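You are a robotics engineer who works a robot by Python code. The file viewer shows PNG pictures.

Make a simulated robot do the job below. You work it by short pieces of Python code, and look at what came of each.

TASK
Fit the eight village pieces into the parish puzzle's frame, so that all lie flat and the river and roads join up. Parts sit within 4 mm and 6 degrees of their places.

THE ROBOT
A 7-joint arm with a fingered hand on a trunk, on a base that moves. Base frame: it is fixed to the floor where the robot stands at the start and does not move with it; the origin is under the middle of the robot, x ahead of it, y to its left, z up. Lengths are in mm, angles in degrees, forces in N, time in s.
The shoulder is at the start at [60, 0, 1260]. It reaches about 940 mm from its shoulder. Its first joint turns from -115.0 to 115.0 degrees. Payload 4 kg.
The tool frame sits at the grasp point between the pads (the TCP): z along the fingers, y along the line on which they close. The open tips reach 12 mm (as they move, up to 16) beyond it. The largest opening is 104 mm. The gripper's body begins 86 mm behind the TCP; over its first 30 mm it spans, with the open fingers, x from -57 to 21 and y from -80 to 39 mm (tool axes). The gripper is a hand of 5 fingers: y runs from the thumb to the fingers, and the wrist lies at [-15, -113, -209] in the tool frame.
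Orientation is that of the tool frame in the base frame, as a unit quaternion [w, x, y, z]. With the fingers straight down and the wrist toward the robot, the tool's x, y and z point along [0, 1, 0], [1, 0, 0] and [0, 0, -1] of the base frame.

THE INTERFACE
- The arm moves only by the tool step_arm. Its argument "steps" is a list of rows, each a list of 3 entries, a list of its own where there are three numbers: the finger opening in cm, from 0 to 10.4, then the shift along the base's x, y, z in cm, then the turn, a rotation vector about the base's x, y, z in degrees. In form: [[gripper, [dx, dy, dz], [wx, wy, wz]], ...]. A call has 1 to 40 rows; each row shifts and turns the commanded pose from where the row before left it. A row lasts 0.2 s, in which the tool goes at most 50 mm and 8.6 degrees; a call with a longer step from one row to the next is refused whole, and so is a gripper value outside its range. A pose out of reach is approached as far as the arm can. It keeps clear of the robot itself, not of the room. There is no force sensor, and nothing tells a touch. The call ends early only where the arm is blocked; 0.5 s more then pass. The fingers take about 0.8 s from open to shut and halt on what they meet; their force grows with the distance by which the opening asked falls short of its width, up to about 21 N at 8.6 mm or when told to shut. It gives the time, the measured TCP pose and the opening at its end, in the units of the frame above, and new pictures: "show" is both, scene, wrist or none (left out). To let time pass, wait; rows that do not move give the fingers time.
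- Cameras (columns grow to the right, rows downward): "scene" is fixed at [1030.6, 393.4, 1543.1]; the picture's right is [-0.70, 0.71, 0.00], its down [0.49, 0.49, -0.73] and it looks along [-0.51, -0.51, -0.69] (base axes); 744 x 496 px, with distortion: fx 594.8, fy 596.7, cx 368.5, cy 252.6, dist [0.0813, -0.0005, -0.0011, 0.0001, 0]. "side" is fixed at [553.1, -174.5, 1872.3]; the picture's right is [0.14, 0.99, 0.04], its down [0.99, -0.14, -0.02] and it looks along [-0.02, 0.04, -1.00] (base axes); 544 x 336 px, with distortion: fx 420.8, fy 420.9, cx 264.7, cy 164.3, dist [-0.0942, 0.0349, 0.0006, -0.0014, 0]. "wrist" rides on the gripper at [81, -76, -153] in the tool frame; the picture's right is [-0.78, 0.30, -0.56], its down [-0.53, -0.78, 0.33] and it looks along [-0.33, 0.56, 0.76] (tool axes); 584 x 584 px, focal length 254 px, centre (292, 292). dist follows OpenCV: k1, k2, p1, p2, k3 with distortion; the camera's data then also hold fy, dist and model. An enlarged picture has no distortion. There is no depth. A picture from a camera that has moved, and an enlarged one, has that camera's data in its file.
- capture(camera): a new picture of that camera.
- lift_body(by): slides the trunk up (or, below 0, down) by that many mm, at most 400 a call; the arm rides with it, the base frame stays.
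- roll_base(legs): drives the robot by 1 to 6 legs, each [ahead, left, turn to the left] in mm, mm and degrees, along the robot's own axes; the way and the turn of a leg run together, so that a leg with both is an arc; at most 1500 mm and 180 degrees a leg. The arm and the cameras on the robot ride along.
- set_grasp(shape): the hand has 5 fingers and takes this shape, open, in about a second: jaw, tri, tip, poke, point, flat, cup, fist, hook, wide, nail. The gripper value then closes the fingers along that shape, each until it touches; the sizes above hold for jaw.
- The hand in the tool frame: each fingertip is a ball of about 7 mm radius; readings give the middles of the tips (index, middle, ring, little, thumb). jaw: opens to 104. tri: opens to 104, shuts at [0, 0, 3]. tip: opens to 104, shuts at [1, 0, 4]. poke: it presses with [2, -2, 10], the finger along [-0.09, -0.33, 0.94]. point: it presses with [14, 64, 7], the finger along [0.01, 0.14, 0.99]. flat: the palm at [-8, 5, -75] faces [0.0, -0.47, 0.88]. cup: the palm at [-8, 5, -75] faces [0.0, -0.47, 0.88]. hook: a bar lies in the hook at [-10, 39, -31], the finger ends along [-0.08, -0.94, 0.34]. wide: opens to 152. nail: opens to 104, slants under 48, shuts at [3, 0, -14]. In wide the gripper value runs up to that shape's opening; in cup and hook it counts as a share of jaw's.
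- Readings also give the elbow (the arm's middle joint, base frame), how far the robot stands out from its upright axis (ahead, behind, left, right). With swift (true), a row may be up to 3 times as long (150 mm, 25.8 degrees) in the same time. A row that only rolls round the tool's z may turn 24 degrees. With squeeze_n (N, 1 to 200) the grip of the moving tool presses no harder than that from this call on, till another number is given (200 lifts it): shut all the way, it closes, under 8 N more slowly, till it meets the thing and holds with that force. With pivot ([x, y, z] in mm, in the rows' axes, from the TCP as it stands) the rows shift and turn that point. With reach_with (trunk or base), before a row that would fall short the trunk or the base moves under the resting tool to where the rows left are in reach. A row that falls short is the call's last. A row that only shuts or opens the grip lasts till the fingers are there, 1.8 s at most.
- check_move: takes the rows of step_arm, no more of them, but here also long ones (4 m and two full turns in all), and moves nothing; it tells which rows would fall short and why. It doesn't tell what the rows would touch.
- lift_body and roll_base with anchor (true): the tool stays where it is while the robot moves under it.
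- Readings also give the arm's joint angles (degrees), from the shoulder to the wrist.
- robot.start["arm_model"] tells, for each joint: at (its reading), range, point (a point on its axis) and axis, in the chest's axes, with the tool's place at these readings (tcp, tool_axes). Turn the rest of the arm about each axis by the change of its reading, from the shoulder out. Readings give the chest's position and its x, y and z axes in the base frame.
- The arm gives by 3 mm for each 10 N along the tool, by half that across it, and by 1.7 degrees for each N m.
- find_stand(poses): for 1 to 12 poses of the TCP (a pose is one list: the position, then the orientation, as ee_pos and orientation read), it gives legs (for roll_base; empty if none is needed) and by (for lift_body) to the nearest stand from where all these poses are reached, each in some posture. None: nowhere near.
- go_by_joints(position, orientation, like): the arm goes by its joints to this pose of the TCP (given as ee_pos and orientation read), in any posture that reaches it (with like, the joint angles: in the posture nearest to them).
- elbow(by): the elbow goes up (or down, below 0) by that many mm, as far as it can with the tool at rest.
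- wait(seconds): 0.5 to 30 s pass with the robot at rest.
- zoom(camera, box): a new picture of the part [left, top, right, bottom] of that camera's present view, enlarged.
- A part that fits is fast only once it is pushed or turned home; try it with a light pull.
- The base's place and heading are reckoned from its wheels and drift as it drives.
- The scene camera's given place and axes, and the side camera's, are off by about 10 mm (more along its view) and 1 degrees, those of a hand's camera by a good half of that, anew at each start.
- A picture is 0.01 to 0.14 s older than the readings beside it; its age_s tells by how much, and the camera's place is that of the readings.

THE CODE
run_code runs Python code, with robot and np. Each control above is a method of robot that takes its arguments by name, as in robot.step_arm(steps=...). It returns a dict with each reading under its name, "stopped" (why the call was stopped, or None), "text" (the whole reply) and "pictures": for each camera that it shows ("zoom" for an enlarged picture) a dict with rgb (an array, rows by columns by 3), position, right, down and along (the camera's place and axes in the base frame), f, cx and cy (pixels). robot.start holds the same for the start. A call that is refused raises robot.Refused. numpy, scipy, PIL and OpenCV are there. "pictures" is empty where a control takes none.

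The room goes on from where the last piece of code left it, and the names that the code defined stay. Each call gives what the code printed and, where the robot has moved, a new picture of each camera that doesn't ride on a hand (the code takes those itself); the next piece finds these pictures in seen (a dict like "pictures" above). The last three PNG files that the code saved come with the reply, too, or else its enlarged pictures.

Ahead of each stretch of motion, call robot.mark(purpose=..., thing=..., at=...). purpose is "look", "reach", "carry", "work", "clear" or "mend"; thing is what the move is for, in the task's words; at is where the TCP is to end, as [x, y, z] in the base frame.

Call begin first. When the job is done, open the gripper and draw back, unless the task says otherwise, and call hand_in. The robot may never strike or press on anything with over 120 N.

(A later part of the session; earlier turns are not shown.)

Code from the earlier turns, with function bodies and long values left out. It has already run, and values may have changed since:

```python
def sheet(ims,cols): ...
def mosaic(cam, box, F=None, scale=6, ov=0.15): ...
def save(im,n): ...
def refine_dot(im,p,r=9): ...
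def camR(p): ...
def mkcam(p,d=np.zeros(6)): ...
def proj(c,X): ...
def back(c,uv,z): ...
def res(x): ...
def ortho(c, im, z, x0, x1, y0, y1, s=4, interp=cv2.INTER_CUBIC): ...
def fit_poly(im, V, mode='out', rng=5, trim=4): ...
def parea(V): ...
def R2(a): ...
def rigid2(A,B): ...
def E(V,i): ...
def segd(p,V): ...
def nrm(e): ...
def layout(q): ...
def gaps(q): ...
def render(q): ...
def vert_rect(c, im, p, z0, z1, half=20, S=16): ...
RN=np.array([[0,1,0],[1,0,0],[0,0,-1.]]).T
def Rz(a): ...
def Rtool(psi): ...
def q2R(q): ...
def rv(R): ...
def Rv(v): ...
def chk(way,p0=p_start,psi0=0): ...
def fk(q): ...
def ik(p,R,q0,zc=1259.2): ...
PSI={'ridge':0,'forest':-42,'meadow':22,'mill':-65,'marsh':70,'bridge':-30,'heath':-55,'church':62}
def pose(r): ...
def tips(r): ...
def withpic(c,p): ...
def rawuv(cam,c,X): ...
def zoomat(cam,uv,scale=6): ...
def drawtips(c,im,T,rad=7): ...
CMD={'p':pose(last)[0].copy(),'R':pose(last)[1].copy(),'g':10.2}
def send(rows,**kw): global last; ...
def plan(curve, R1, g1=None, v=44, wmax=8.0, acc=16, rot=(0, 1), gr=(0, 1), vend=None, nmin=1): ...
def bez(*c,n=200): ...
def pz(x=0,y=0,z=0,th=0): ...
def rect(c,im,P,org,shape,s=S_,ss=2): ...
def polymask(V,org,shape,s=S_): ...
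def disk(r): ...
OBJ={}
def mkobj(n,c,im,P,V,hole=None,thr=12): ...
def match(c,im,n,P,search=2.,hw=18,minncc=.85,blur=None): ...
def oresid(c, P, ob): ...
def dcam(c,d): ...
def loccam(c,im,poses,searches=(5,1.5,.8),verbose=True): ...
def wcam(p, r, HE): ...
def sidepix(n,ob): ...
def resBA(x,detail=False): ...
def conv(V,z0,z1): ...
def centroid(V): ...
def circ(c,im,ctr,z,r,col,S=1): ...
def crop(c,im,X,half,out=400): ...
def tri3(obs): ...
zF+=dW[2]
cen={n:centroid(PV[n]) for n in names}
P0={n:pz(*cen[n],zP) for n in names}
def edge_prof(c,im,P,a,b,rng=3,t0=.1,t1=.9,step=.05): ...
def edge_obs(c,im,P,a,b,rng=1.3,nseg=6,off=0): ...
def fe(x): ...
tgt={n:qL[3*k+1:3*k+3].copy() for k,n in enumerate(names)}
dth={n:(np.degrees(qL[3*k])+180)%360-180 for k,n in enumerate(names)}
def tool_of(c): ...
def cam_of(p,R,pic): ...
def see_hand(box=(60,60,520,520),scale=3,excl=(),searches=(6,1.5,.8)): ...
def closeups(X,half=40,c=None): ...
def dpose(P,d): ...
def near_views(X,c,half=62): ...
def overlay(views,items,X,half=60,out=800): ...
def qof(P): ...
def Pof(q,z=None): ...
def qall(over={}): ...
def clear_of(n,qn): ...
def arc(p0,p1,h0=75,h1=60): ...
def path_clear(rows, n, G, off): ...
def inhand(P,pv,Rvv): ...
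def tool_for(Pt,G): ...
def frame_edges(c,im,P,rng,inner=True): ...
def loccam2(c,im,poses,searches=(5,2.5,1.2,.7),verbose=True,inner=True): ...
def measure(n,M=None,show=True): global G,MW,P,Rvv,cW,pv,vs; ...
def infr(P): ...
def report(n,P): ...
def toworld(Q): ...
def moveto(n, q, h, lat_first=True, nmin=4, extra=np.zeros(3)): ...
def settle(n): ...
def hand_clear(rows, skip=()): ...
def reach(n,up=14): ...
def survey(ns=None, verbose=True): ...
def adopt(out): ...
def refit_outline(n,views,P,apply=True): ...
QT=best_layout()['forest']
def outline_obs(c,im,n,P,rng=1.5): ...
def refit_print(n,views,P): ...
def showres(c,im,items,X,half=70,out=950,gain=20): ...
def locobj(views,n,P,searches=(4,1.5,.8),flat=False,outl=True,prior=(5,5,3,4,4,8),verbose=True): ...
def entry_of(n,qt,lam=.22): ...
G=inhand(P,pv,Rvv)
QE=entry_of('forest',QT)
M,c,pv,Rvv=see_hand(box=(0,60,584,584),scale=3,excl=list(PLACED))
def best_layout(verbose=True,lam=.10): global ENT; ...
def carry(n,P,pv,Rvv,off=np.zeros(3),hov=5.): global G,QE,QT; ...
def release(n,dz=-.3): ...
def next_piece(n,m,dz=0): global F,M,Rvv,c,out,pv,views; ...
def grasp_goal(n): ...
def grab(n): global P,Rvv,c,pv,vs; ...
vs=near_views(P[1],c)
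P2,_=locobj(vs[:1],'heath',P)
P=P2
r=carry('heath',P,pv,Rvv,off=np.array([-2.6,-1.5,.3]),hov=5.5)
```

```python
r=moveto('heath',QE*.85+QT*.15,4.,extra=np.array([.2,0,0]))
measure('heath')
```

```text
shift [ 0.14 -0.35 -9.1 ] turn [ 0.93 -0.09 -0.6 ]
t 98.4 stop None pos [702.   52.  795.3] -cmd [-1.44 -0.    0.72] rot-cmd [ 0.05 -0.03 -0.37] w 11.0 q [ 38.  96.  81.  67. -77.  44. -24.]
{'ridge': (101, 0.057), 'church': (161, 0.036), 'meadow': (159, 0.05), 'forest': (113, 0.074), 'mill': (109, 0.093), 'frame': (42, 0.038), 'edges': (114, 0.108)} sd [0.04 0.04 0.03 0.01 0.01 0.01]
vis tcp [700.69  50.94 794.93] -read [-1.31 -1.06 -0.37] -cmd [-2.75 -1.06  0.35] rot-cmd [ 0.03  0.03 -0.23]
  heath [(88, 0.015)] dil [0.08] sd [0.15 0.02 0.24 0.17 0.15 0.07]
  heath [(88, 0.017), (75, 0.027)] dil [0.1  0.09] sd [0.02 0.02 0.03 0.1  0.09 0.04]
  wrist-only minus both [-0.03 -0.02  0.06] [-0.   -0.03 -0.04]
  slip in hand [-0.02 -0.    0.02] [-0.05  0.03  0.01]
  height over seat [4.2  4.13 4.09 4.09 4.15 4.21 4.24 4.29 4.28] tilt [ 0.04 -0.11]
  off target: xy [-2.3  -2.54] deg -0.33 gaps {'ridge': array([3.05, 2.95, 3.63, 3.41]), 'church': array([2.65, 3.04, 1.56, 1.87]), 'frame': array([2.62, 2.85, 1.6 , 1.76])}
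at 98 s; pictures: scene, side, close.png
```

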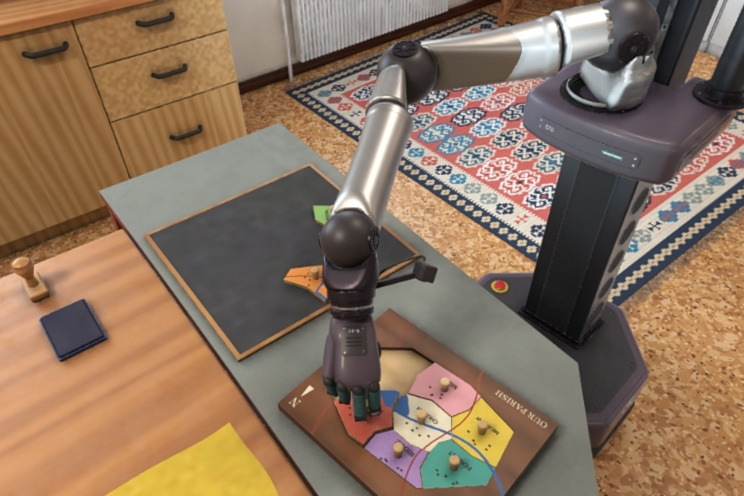

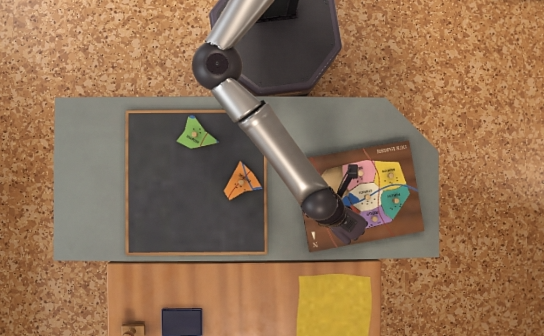

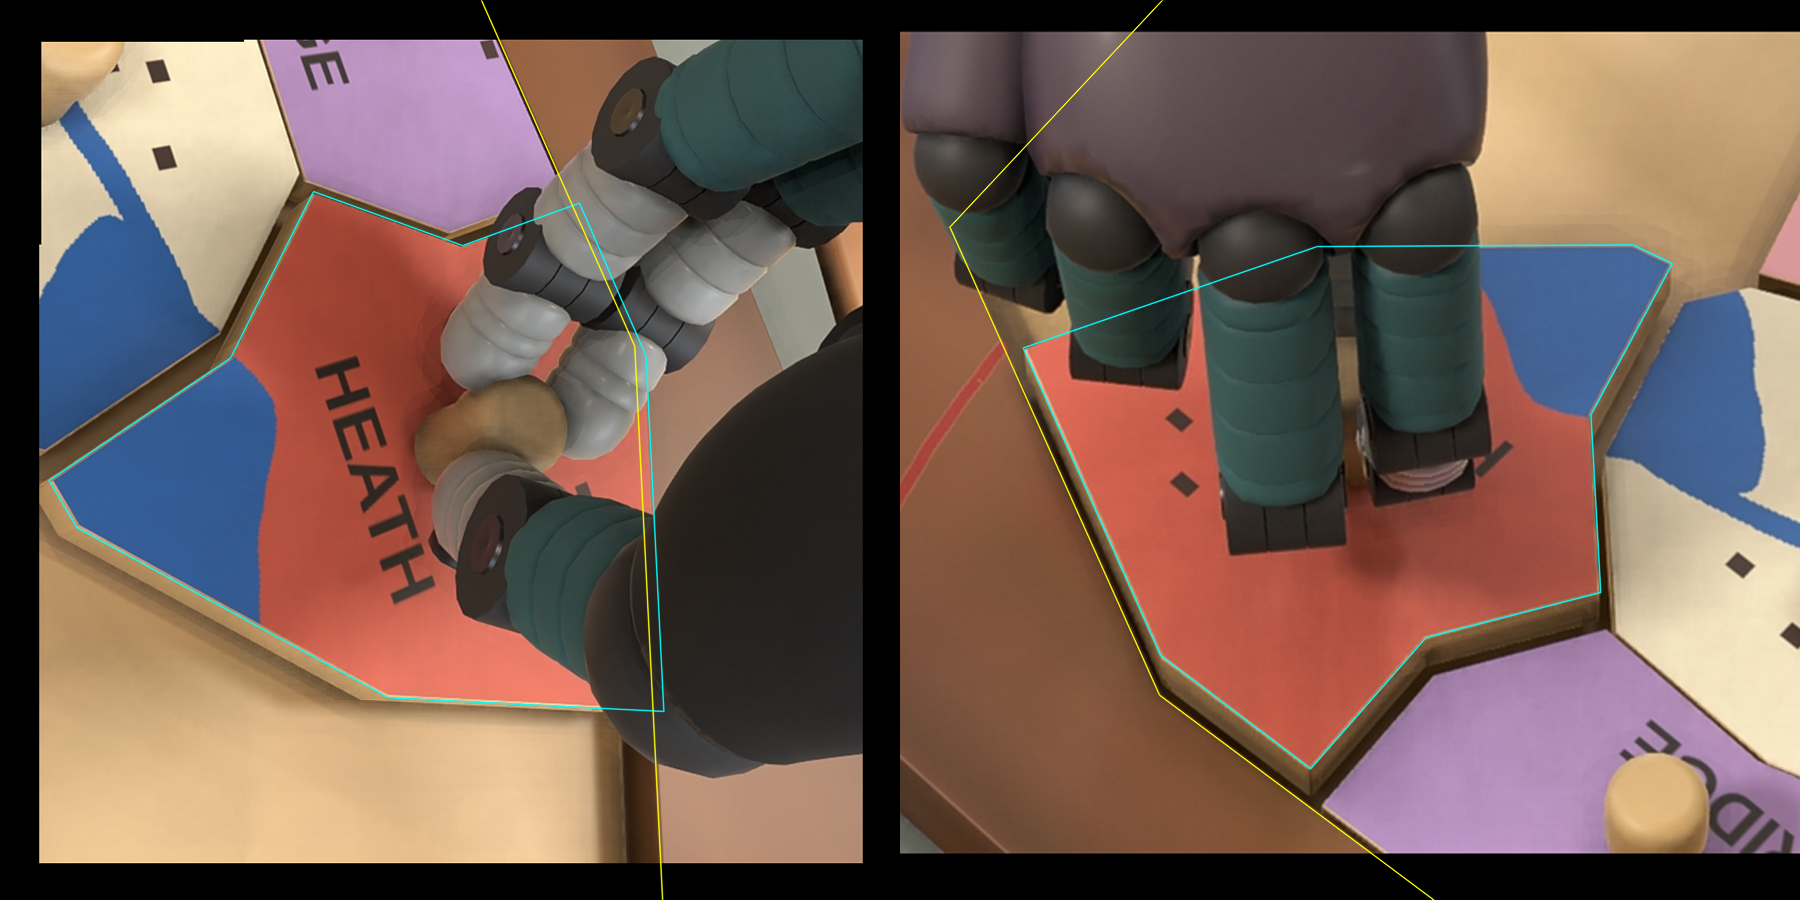

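```python
r=moveto('heath',QT,0.3,nmin=4,extra=np.array([.15,0.45,0]))
measure('heath')
```

```text
shift [ 2.5   2.99 -3.89] turn [-0.04  0.11  0.33]
t 100.2 stop None pos [705.4  55.5 791.3] -cmd [-0.54  0.51  0.61] rot-cmd [ 0.24 -0.08 -0.08] w 11.0 q [ 37.  97.  81.  66. -76.  44. -25.]
{'ridge': (101, 0.056), 'church': (161, 0.034), 'meadow': (157, 0.049), 'forest': (112, 0.071), 'mill': (101, 0.103), 'frame': (38, 0.038), 'edges': (106, 0.105)} sd [0.04 0.04 0.03 0.01 0.01 0.01]
vis tcp [703.36  53.67 791.1 ] -read [-2.04 -1.83 -0.2 ] -cmd [-2.58 -1.32  0.4 ] rot-cmd [ 0.07 -0.   -0.04]
  heath [(86, 0.023)] dil [0.09] sd [0.14 0.03 0.24 0.19 0.15 0.07]
  heath [(86, 0.018), (77, 0.027)] dil [0.09 0.1 ] sd [0.02 0.02 0.03 0.11 0.09 0.04]
  wrist-only minus both [ 0.02 -0.03 -0.02] [-0.14 -0.02 -0.09]
  slip in hand [-0.42  0.02  0.06] [ 0.27  0.44 -0.09]
  height over seat [0.   0.41 0.84 0.89 0.75 0.72 0.49 0.32 0.14] tilt [0.32 0.41]
  off target: xy [-0.1   0.23] deg 0.09 gaps {'ridge': array([0.16, 0.25, 0.15, 0.12]), 'church': array([1.03, 1.21, 1.19, 1.28]), 'frame': array([0.43, 0.45, 0.82, 0.57])}
at 100 s; pictures: scene, side, close.png
```

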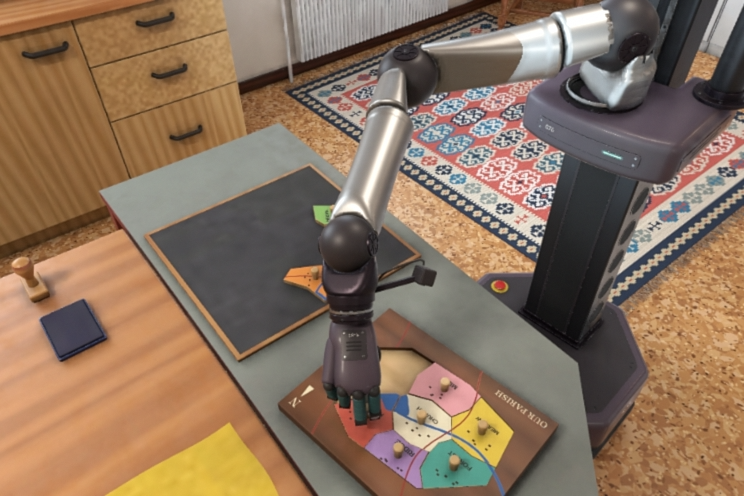

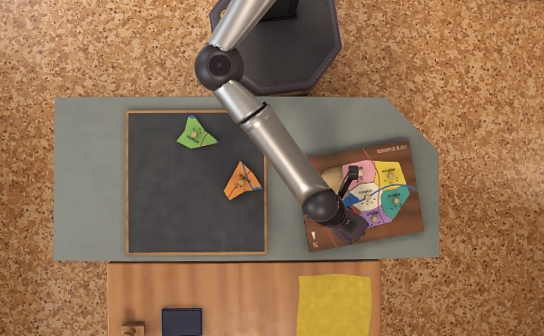

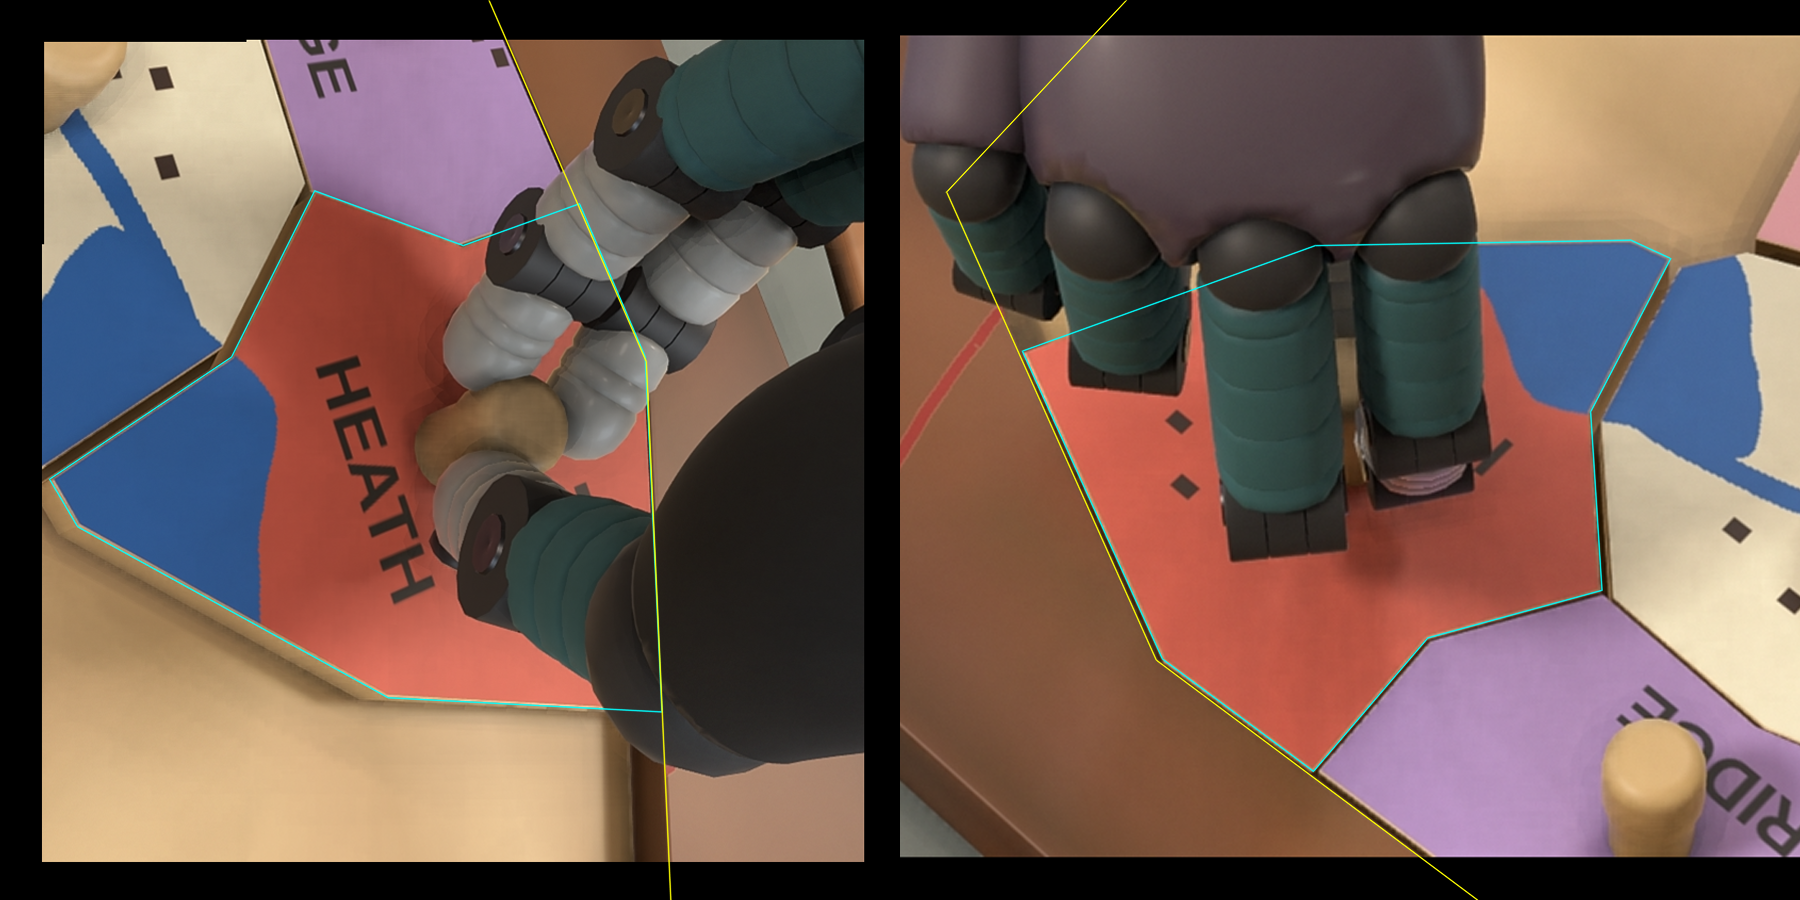

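```python
def chk2(n,psi):
    p=CMD['p'].copy(); a=rv(CMD['R']@RN.T)[2]; rows=[]
    for q,b in [(p+[0,0,60],a),([*cen[n],850],psi),([*cen[n],786],psi),([*cen[n],860],psi),([*tgt[n],860],psi+dth[n]),([*tgt[n],790],psi+dth[n])]:
        rows.append([2.6,list((np.array(q)-p)/10),[0,0,float(b-a)]]); p=np.array(q,float); a=b
    return robot.check_move(steps=rows)['text'].split('\n')[0]
res_={psi:chk2('marsh',psi) for psi in (55,70,85,100)}; print(res_)
assert res_[70].startswith('every') and res_[85].startswith('every')
PSI['marsh']=80
next_piece('heath','marsh',0)
```

```text
{55: 'every row is in reach', 70: 'every row is in reach', 85: 'every row is in reach', 100: 'every row is in reach'}
t 101.9 stop None pos [705.5  55.  791.3] -cmd [-0.44  0.01  0.61] rot-cmd [ 0.03  0.01 -0.23] w 24.9 q [ 37.  97.  81.  66. -76.  44. -26.]
{'ridge': (99, 0.045), 'church': (162, 0.033), 'meadow': (154, 0.05), 'forest': (112, 0.073), 'mill': (100, 0.1), 'frame': (39, 0.038), 'edges': (103, 0.109)} sd [0.04 0.04 0.03 0.01 0.01 0.01]
vis tcp [703.6   52.98 791.25] -read [-1.9  -2.02 -0.05] -cmd [-2.34 -2.02  0.55] rot-cmd [ 0.07 -0.02 -0.06]
  heath [(77, 0.017)] dil [0.11] sd [0.18 0.03 0.3  0.23 0.16 0.08]
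  heath [(77, 0.019), (70, 0.023)] dil [0.11 0.1 ] sd [0.02 0.02 0.03 0.13 0.08 0.04]
  wrist-only minus both [ 0.06 -0.02 -0.09] [-0.   -0.04 -0.04]
  slip in hand [-0.21  0.03 -0.58] [-0.16 -0.54  0.01]
  height over seat [-0.07 -0.14 -0.14 -0.12 -0.03  0.08  0.11  0.18  0.12] tilt [ 0.15 -0.15]
  off target: xy [-0.06 -0.44] deg 0.09 gaps {'ridge': array([0.86, 0.95, 0.7 , 0.67]), 'church': array([1.72, 1.9 , 1.75, 1.84]), 'frame': array([0.38, 0.4 , 0.45, 0.2 ])}
15 rows, clearance 5.594894618656955 every row is in reach
t 105.8 stop None pos [ 433.9 -311.3  798.3] -cmd [ 0.86 -0.57 -1.04] rot-cmd [ 0.35  0.08 -0.44] w 26.7 q [ 85. 100.  87.  71. -61.  87. -96.]
{'ridge': (43, 0.501), 'marsh': (32, 0.09), 'church': (70, 0.21), 'meadow': (63, 0.343), 'forest': (34, 0.679), 'heath': (69, 0.187), 'mill': (90, 0.382), 'frame': (38, 0.053), 'edges': (123, 0.183)} sd [0.08 0.07 0.08 0.01 0.01 0.01]
vis tcp - goal [ 0.58 -2.04 13.34] -cmd [-1.22 -3.04 -0.06]
frame moved [-0.02  0.02  0.  ] 0.012
ridge moved [0.02 0.04 0.06] [-0.04 -0.02  0.03] height 0.03 0.1
forest moved [0.   0.   0.17] [-0.23  0.1  -0.  ] height 0.01 0.34
meadow moved [0.   0.   0.02] [-0.06  0.17  0.  ] height -0.11 0.18
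mill moved [ 0.01  0.   -0.1 ] [ 0.09 -0.14 -0.01] height -0.23 0.03
church moved [ 0.01 -0.   -0.06] [ 0.01 -0.13 -0.  ] height -0.14 0.03
heath moved [-0.   -0.01  0.08] [ 0.08 -0.09 -0.03] height -0.09 0.09
ridge {'forest': array([1.02, 1.03, 1.04, 1.09]), 'church': array([0.6 , 0.62, 0.26, 0.29]), 'heath': array([0.97, 1.03, 0.8 , 0.74]), 'frame': array([0.53, 0.76, 0.78, 0.8 ])}
forest {'meadow': array([0.68, 0.92, 0.94, 1.  ]), 'church': array([0.07, 0.21, 0.14, 0.65]), 'ridge': array([1.02, 1.03, 1.04, 1.09]), 'frame': array([ 0.05,  0.15, -0.03, -0.03])}
meadow {'mill': array([0.97, 0.87, 1.4 , 1.47]), 'church': array([0.64, 0.28]), 'forest': array([0.68, 0.92, 0.94, 1.  ]), 'frame': array([-0.  ,  0.01,  1.19,  1.13])}
mill {'church': array([1.58, 1.9 , 2.1 , 2.47]), 'meadow': array([0.97, 0.87, 1.4 , 1.47]), 'frame': array([0.25, 0.37, 0.21, 0.21])}
church {'mill': array([1.58, 1.9 , 2.1 , 2.47]), 'meadow': array([0.64, 0.28]), 'forest': array([0.07, 0.21, 0.14, 0.65]), 'ridge': array([0.6 , 0.62, 0.26, 0.29]), 'heath': array([1.71, 1.91, 1.75, 1.86])}
heath {'ridge': array([0.97, 1.03, 0.8 , 0.74]), 'church': array([1.71, 1.91, 1.75, 1.86]), 'frame': array([0.39, 0.43, 0.44, 0.23])}
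{'marsh': (0.21, 0.98, array([ 0.64,  1.3 , -0.83])), 'bridge': (1.13, 1.13, array([ 0.,  0., -0.]))}
at 106 s; pictures: scene, side, close.png, top.png
```

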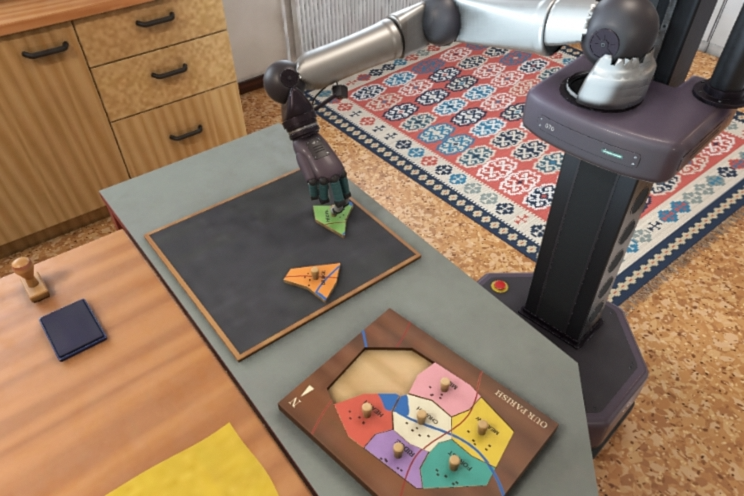

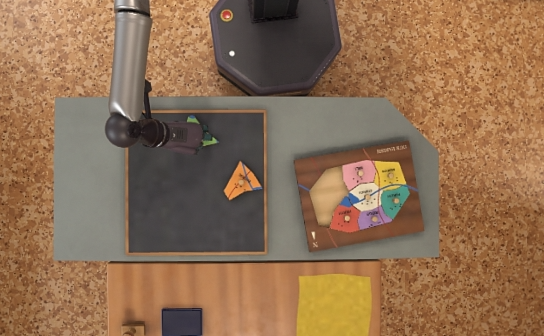

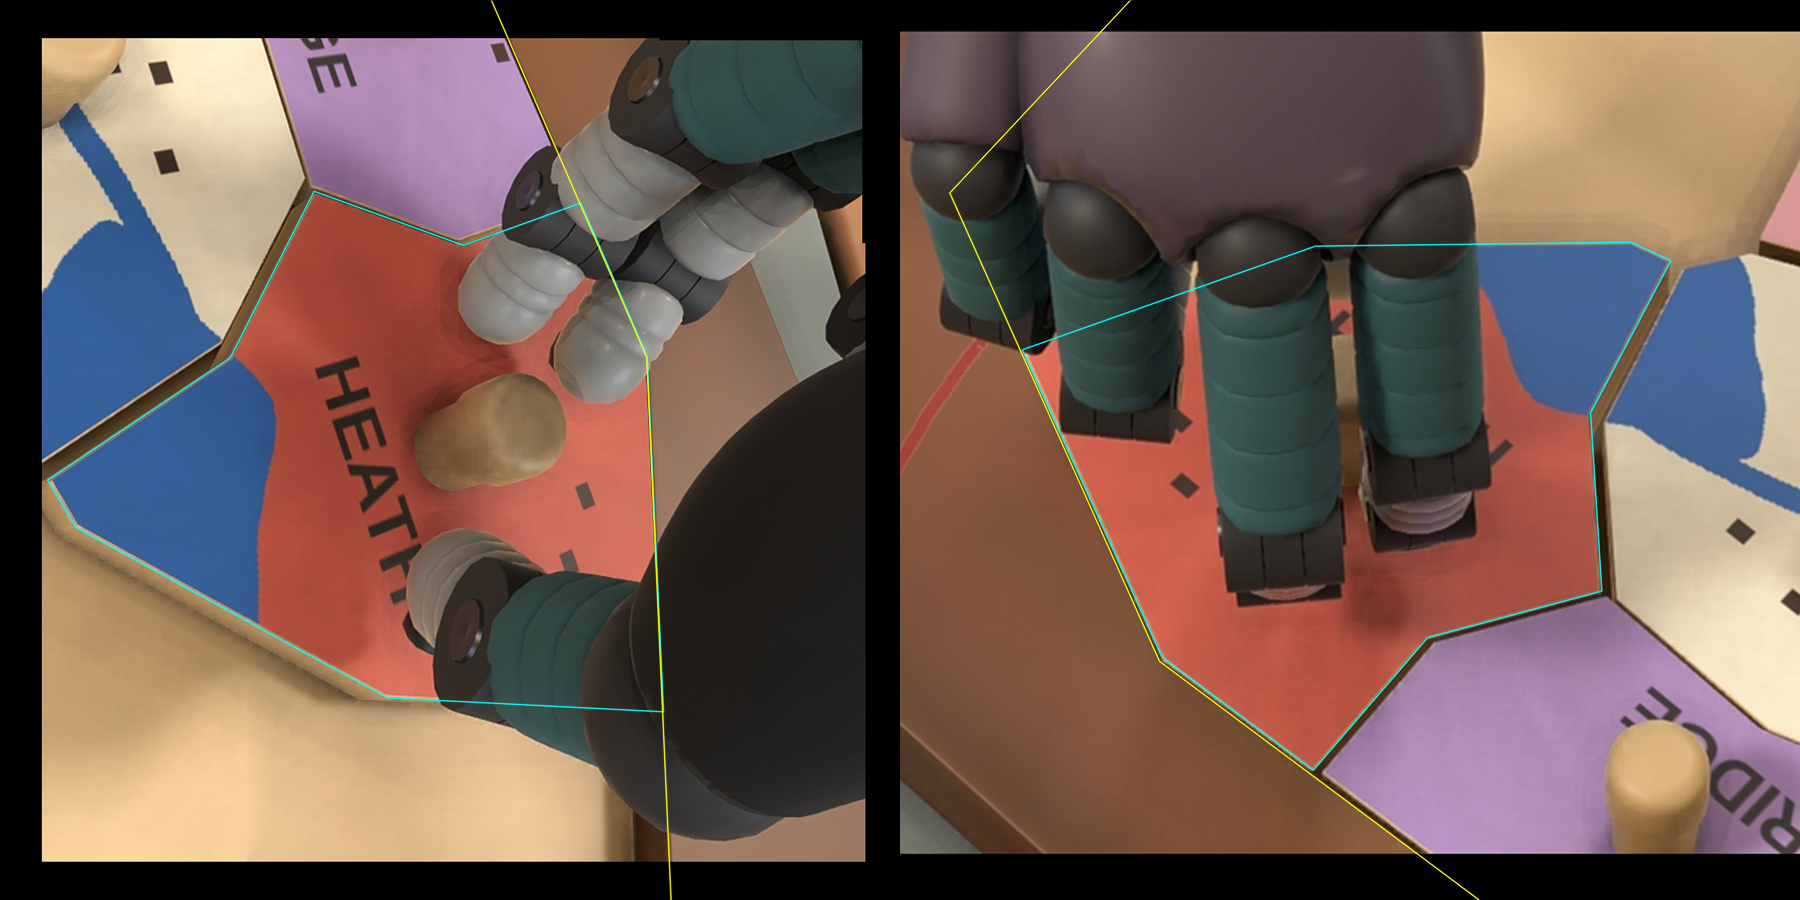

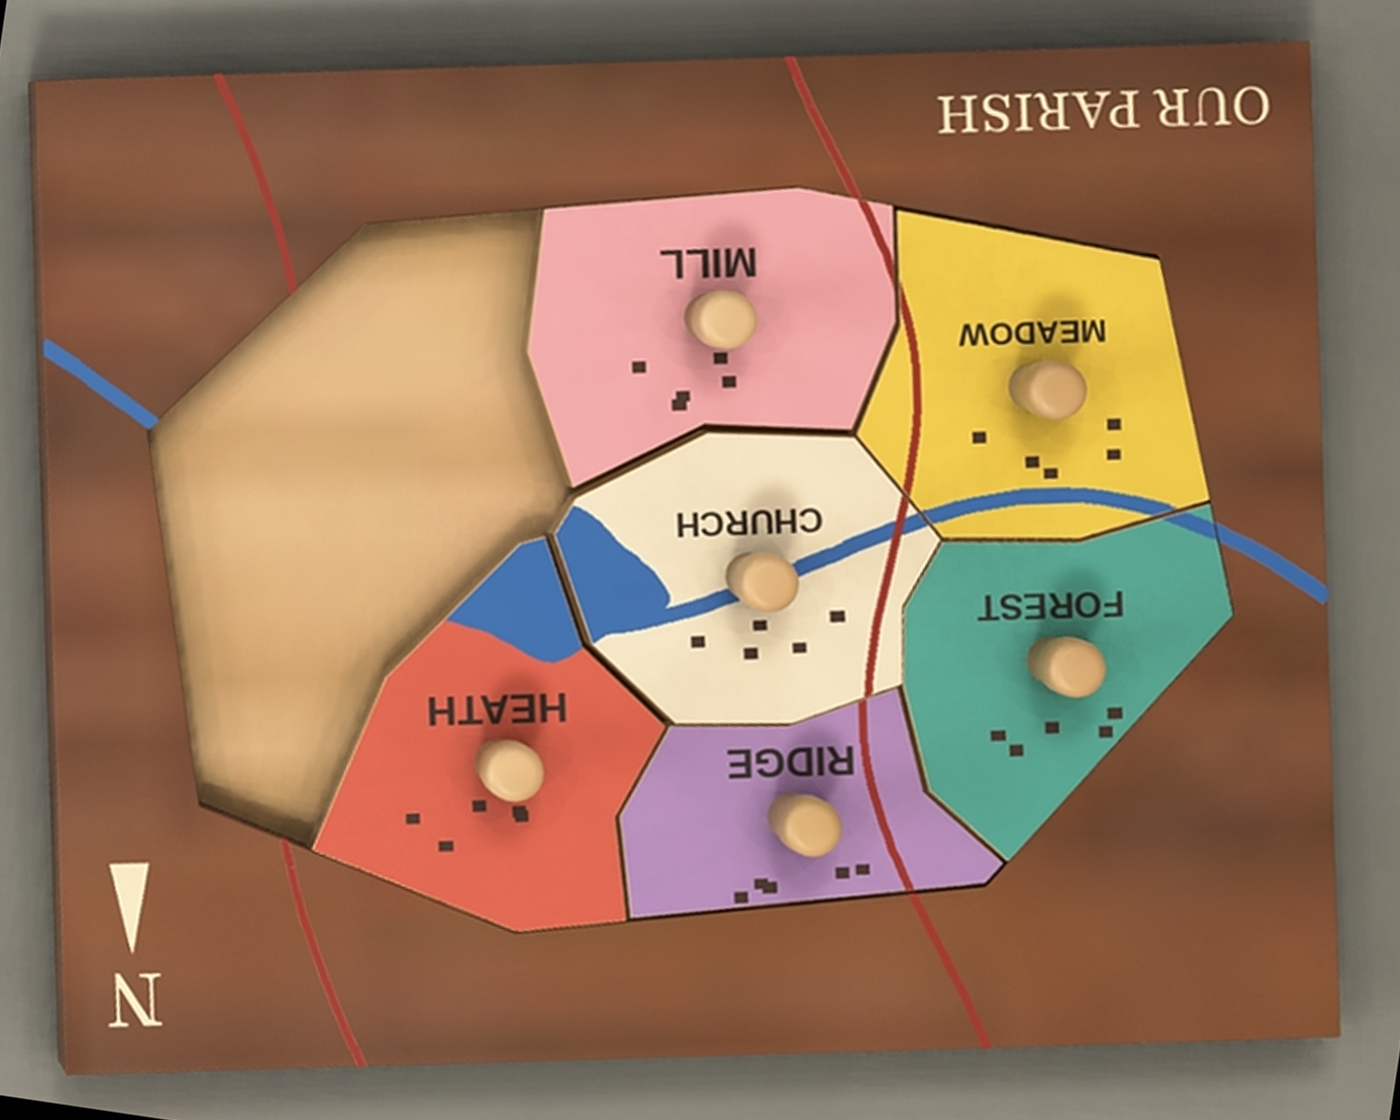

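```python
SQ=6.0
def grab(n):
    global pv,Rvv,P,vs,c
    d=grasp_goal(n)-pv; print('shift',d); c0=CMD['p']; p_exp=pv+d; R_exp=Rvv
    rows=plan(bez(c0,c0+[d[0],d[1],d[2]*.4],c0+d),CMD['R'],2.0,v=12,acc=6,nmin=3,gr=(.5,1))
    r=send(rows+[[1.6,[0,0,0],[0,0,0]]]+[[0,[0,0,0],[0,0,0]]]*5,squeeze_n=SQ); print(r['fingertips'])
    pv,Rvv=p_exp,R_exp; c=cam_of(pv,Rvv,dict(f=1,cx=0,cy=0))
    vs=near_views(P0[n][1],c); P,_=locobj(vs[:1],n,P0[n]); print('piece moved',P[1]-P0[n][1],rv(P[0]),'in hand',inhand(P,pv,Rvv)[1])
    save(overlay(vs,[(OBJ[n]['V'],P,(0,255,255))],P[1],60,700),'close.png')
grab('marsh')
```

```text
shift [ -0.58   2.04 -13.34]
t 109.0 stop None pos [ 431.6 -308.8  786.6] -cmd [-0.85 -0.11  0.6 ] rot-cmd [ 0.34 -0.03 -0.55] w 7.7 q [ 85. 101.  87.  71. -62.  86. -96.]
[[9.3, 9.7, 3.9], [-9.1, 11.1, 3.9], [-25.2, -6.1, -62.6], [-37.0, -6.3, -69.2], [0.7, -10.5, 3.3]]
  marsh [(68, 0.02)] dil [0.11] sd [0.13 0.1  0.27 0.19 0.29 0.1 ]
piece moved [ 0.76  0.67 -0.69] [ 0.03  0.15 -4.69] in hand [-1.89  1.98 19.7 ]
at 109 s; pictures: scene, side, close.png
```

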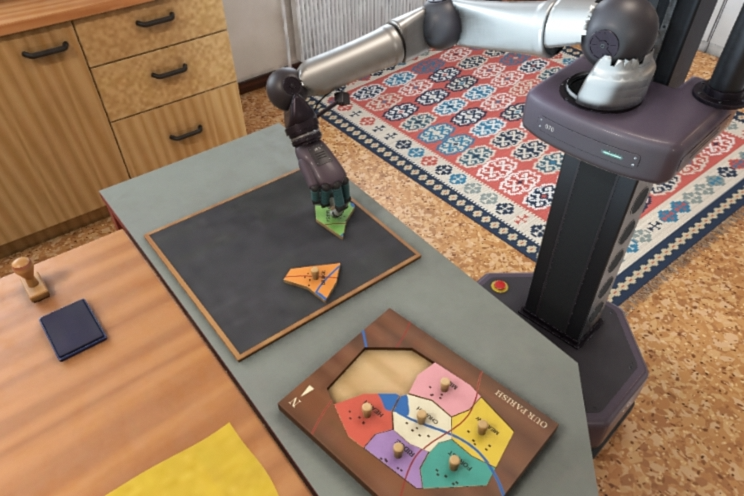

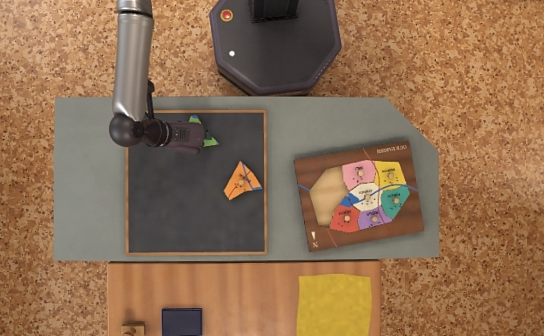

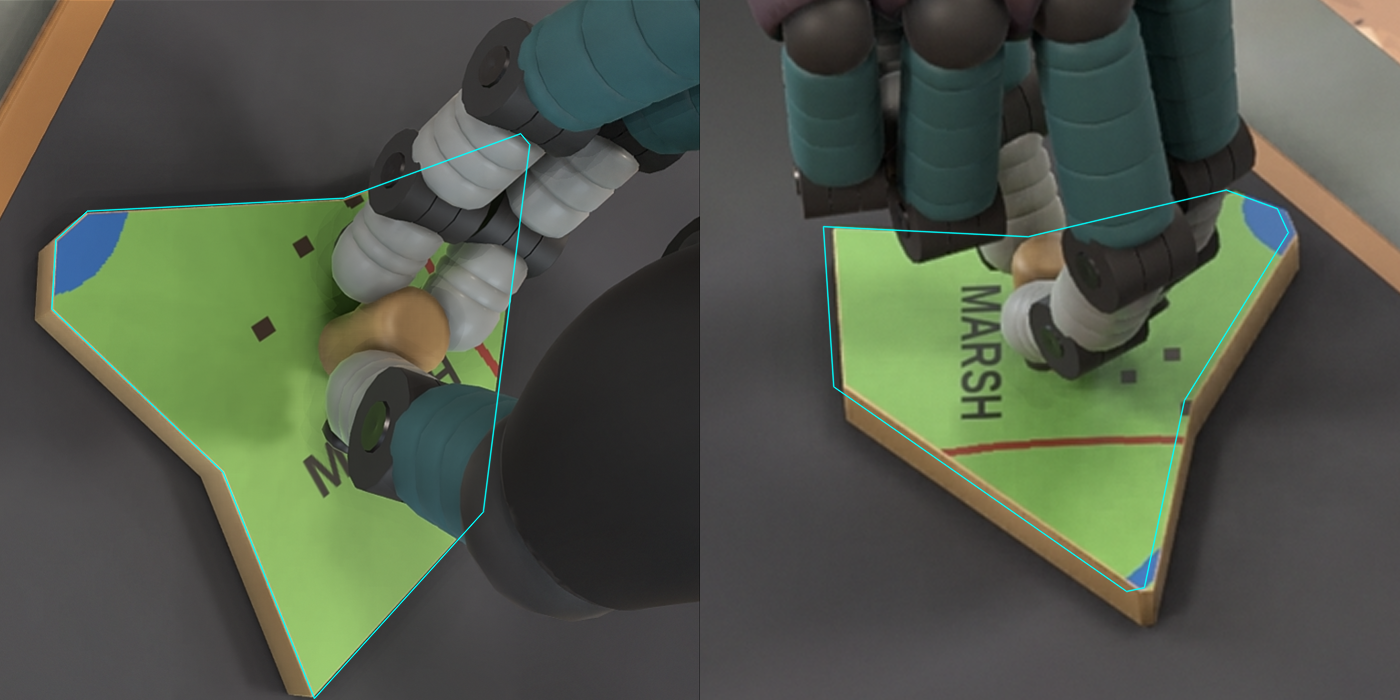

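```python
r=carry('marsh',P,pv,Rvv,off=np.array([-.3,-2.,.5]),hov=5.5); print(r['fingertips'])
measure('marsh')
```

```text
{'marsh': (0.21, 0.98, array([ 0.64,  1.3 , -0.83])), 'bridge': (1.13, 1.13, array([ 0.,  0., -0.]))}
target -140.8027071230423 [607.56  30.84] {'mill': array([0.32, 0.35, 0.41, 0.54]), 'church': array([1.58, 1.31]), 'heath': array([1.89, 1.9 ]), 'frame': array([2.32, 1.91, 0.39, 0.85, 0.21, 0.31])} 
entry -140.1638314165845 [608.86  30.01] {'mill': array([1.49, 1.12, 1.55, 1.28]), 'church': array([1.45, 1.3 ]), 'heath': array([1.06, 1.15]), 'frame': array([1.42, 0.98, 1.38, 1.  , 1.5 , 1.11])}
23 rows, clearance 32.17987779123246 every row is in reach
t 114.8 stop None pos [609.9  34.6 803.3] -cmd [ 0.29 -0.25 -0.36] rot-cmd [ 0.09 -0.04 -0.09] w 8.5 q [  30.   91.   77.   90. -124.   95.  118.]
[[9.3, 9.7, 3.9], [-8.9, 9.8, 4.9], [-25.2, -5.4, -65.8], [-36.5, -5.4, -70.1], [0.9, -10.8, 2.8]]
{'ridge': (85, 0.091), 'church': (162, 0.031), 'meadow': (62, 0.038), 'forest': (12, 0.355), 'heath': (133, 0.087), 'mill': (99, 0.132), 'frame': (45, 0.058), 'edges': (72, 0.089)} sd [0.08 0.07 0.04 0.02 0.02 0.01]
vis tcp [609.52  33.43 803.47] -read [-0.38 -1.17  0.17] -cmd [-0.09 -1.42 -0.19] rot-cmd [-0.01  0.07 -0.01]
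  marsh [(67, 0.018)] dil [0.13] sd [0.04 0.15 0.26 0.21 0.22 0.09]
  marsh [(67, 0.03), (90, 0.025)] dil [0.1  0.04] sd [0.03 0.04 0.06 0.08 0.07 0.05]
  wrist-only minus both [ 0.   -0.09 -0.09] [-0.04  0.04  0.04]
  slip in hand [-0.83  0.08 -0.07] [ 1.51  1.5  -0.91]
  height over seat [12.73 12.34 12.15 11.77 10.98 11.05 13.69 14.7  13.53] tilt [1.2  1.73]
  off target: xy [ 0.61 -0.28] deg 0.01 gaps {'mill': array([0.4 , 0.42, 0.63, 0.76]), 'church': array([1.48, 1.21]), 'heath': array([1.57, 1.58]), 'frame': array([2.15, 1.75, 0.59, 1.03, 0.57, 0.66])}
at 115 s; pictures: scene, side, close.png
```

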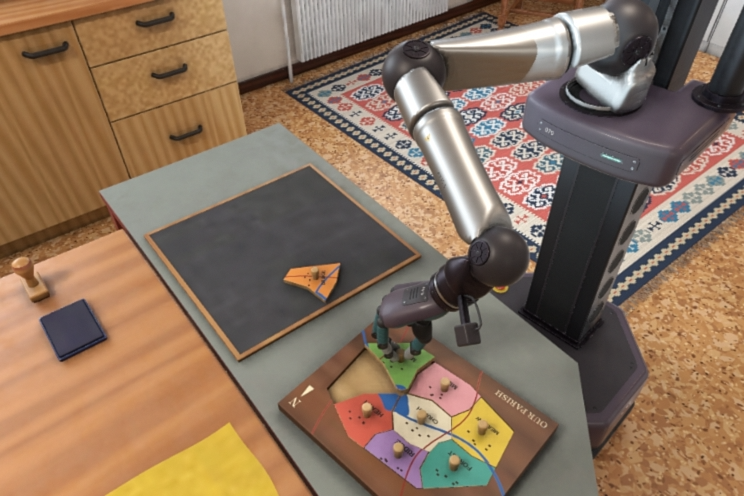

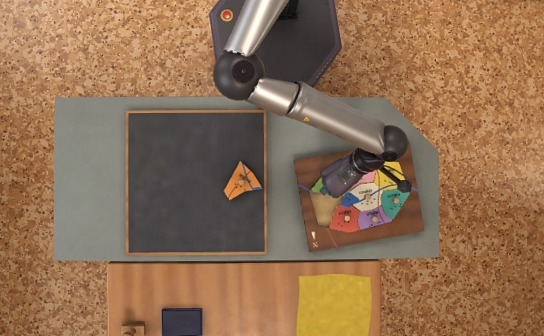

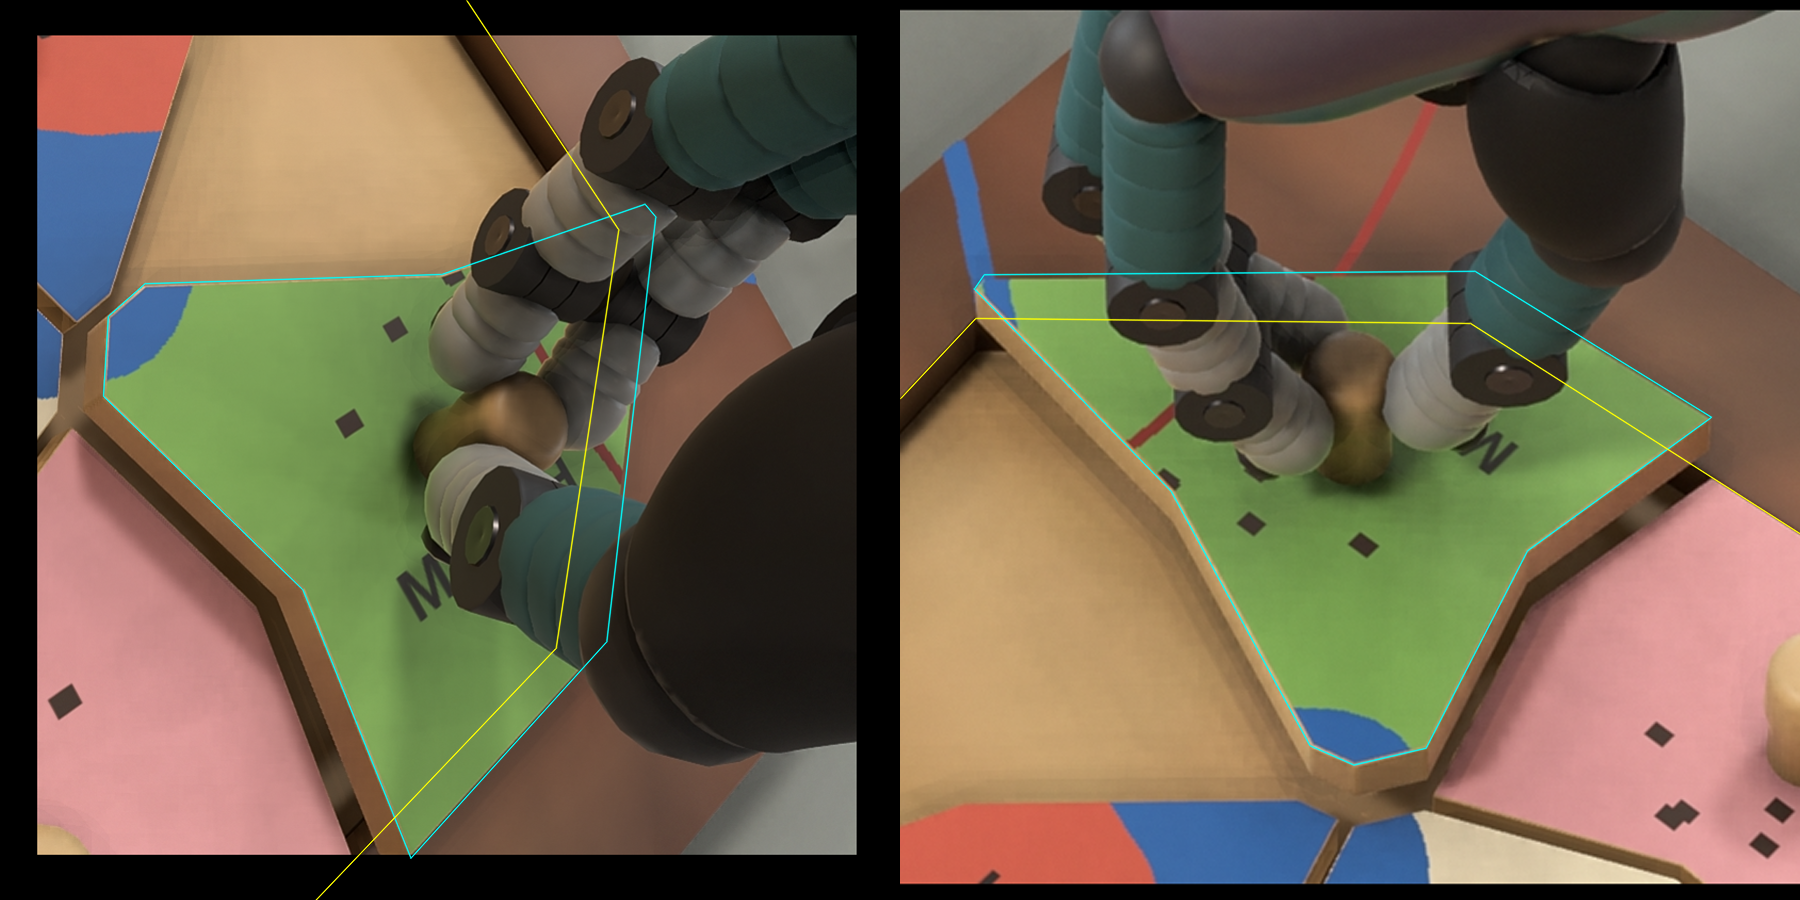

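```python
r=moveto('marsh',QE,8.9,nmin=3,extra=np.array([.25,0,0]))
measure('marsh')
```

```text
shift [ 0.31 -0.13 -3.89] turn [-1.19 -1.73  0.64]
t 116.1 stop None pos [608.1  35.1 799.9] -cmd [-1.82  0.37  0.13] rot-cmd [ 0.24  0.05 -0.35] w 8.5 q [  30.   91.   76.   91. -126.   95.  120.]
{'ridge': (80, 0.086), 'church': (159, 0.034), 'meadow': (60, 0.035), 'forest': (12, 0.351), 'heath': (133, 0.087), 'mill': (102, 0.143), 'frame': (42, 0.062), 'edges': (62, 0.076)} sd [0.07 0.06 0.04 0.02 0.02 0.01]
vis tcp [609.61  33.29 799.13] -read [ 1.51 -1.81 -0.77] -cmd [-0.31 -1.43 -0.64] rot-cmd [ 0.19  0.21 -0.14]
  marsh [(67, 0.019)] dil [0.13] sd [0.03 0.16 0.25 0.22 0.22 0.1 ]
  marsh [(67, 0.033), (90, 0.021)] dil [0.11 0.05] sd [0.03 0.04 0.06 0.08 0.07 0.05]
  wrist-only minus both [ 0.   -0.08 -0.08] [0.   0.   0.03]
  slip in hand [-0.01 -0.01 -0.01] [-0.02  0.07 -0.  ]
  height over seat [8.46 8.41 8.38 8.3  8.17 8.18 8.55 8.7  8.55] tilt [0.18 0.22]
  off target: xy [ 1.27 -0.78] deg 0.5 gaps {'mill': array([1.32, 1.03, 1.47, 1.28]), 'church': array([1.46, 1.28]), 'heath': array([1.06, 1.13]), 'frame': array([1.48, 1.05, 1.25, 1.06, 1.43, 1.14])}
at 116 s; pictures: scene, side, close.png
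```

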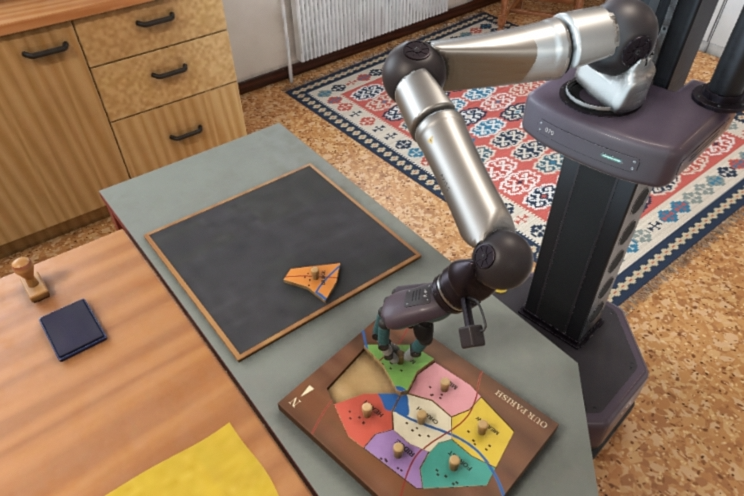

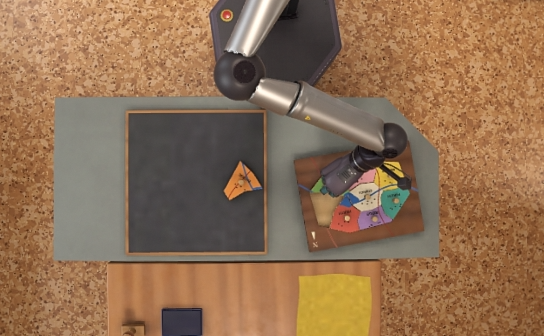

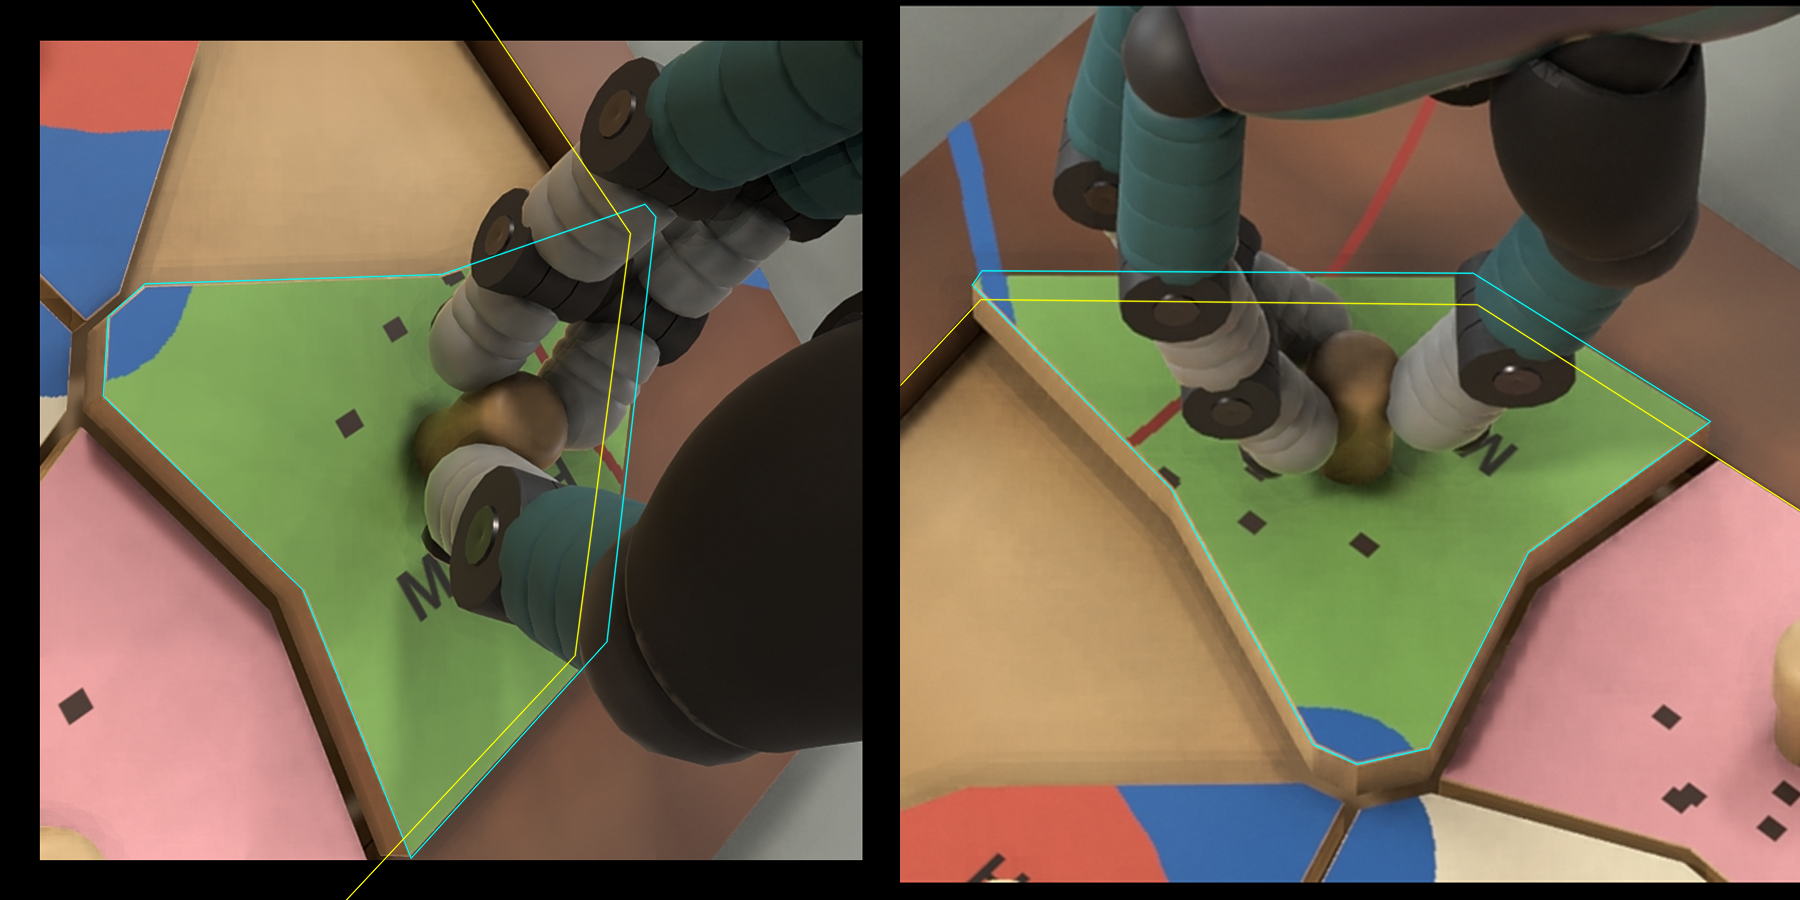

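```python
def sink(n,q,h,extra=np.zeros(3)):
    p,R=tool_for(toworld(Pof(q,zF+h)),G); d=p-pv+extra; dR=R@Rvv.T; print('shift',d,'turn',rv(dR)); c0=CMD['p']
    cur=bez(c0,c0+[0,0,d[2]*.55],c0+[d[0]*.9,d[1]*.9,d[2]*.5],c0+d)
    return send(plan(cur,dR@CMD['R'],v=2.5,acc=1.5,wmax=3,rot=(.2,.9),nmin=5))
r=sink('marsh',QT,.6,extra=np.array([.1,.1,0]))
measure('marsh')
```

```text
shift [-1.21  0.94 -7.84] turn [-0.19 -0.22 -0.5 ]
t 117.6 stop None pos [608.8  34.6 791.4] -cmd [ 0.09 -1.06 -0.53] rot-cmd [-0.08 -0.02 -0.32] w 8.5 q [  29.   92.   75.   91. -127.   95.  121.]
{'ridge': (76, 0.082), 'church': (159, 0.038), 'meadow': (54, 0.043), 'forest': (10, 0.355), 'heath': (128, 0.093), 'mill': (112, 0.152), 'frame': (43, 0.069), 'edges': (61, 0.085)} sd [0.07 0.06 0.04 0.02 0.02 0.01]
vis tcp [608.81  33.94 791.3 ] -read [ 0.01 -0.66 -0.1 ] -cmd [ 0.11 -1.72 -0.63] rot-cmd [ 0.02  0.11 -0.18]
  marsh [(67, 0.023)] dil [0.13] sd [0.04 0.17 0.26 0.24 0.24 0.1 ]
  marsh [(67, 0.027), (90, 0.021)] dil [0.1  0.06] sd [0.03 0.04 0.06 0.08 0.07 0.04]
  wrist-only minus both [ 0.   -0.08 -0.13] [ 0.03 -0.05  0.02]
  slip in hand [-0.    0.01  0.08] [-0.03  0.08  0.01]
  height over seat [0.56 0.58 0.61 0.76 0.92 0.92 0.72 0.56 0.59] tilt [-0.2  -0.02]
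  off target: xy [ 0.54 -0.23] deg -0.04 gaps {'mill': array([0.49, 0.54, 0.83, 0.98]), 'church': array([1.53, 1.25]), 'heath': array([1.42, 1.43]), 'frame': array([1.98, 1.58, 0.58, 1.08, 0.73, 0.86])}
at 118 s; pictures: scene, side, close.png
```

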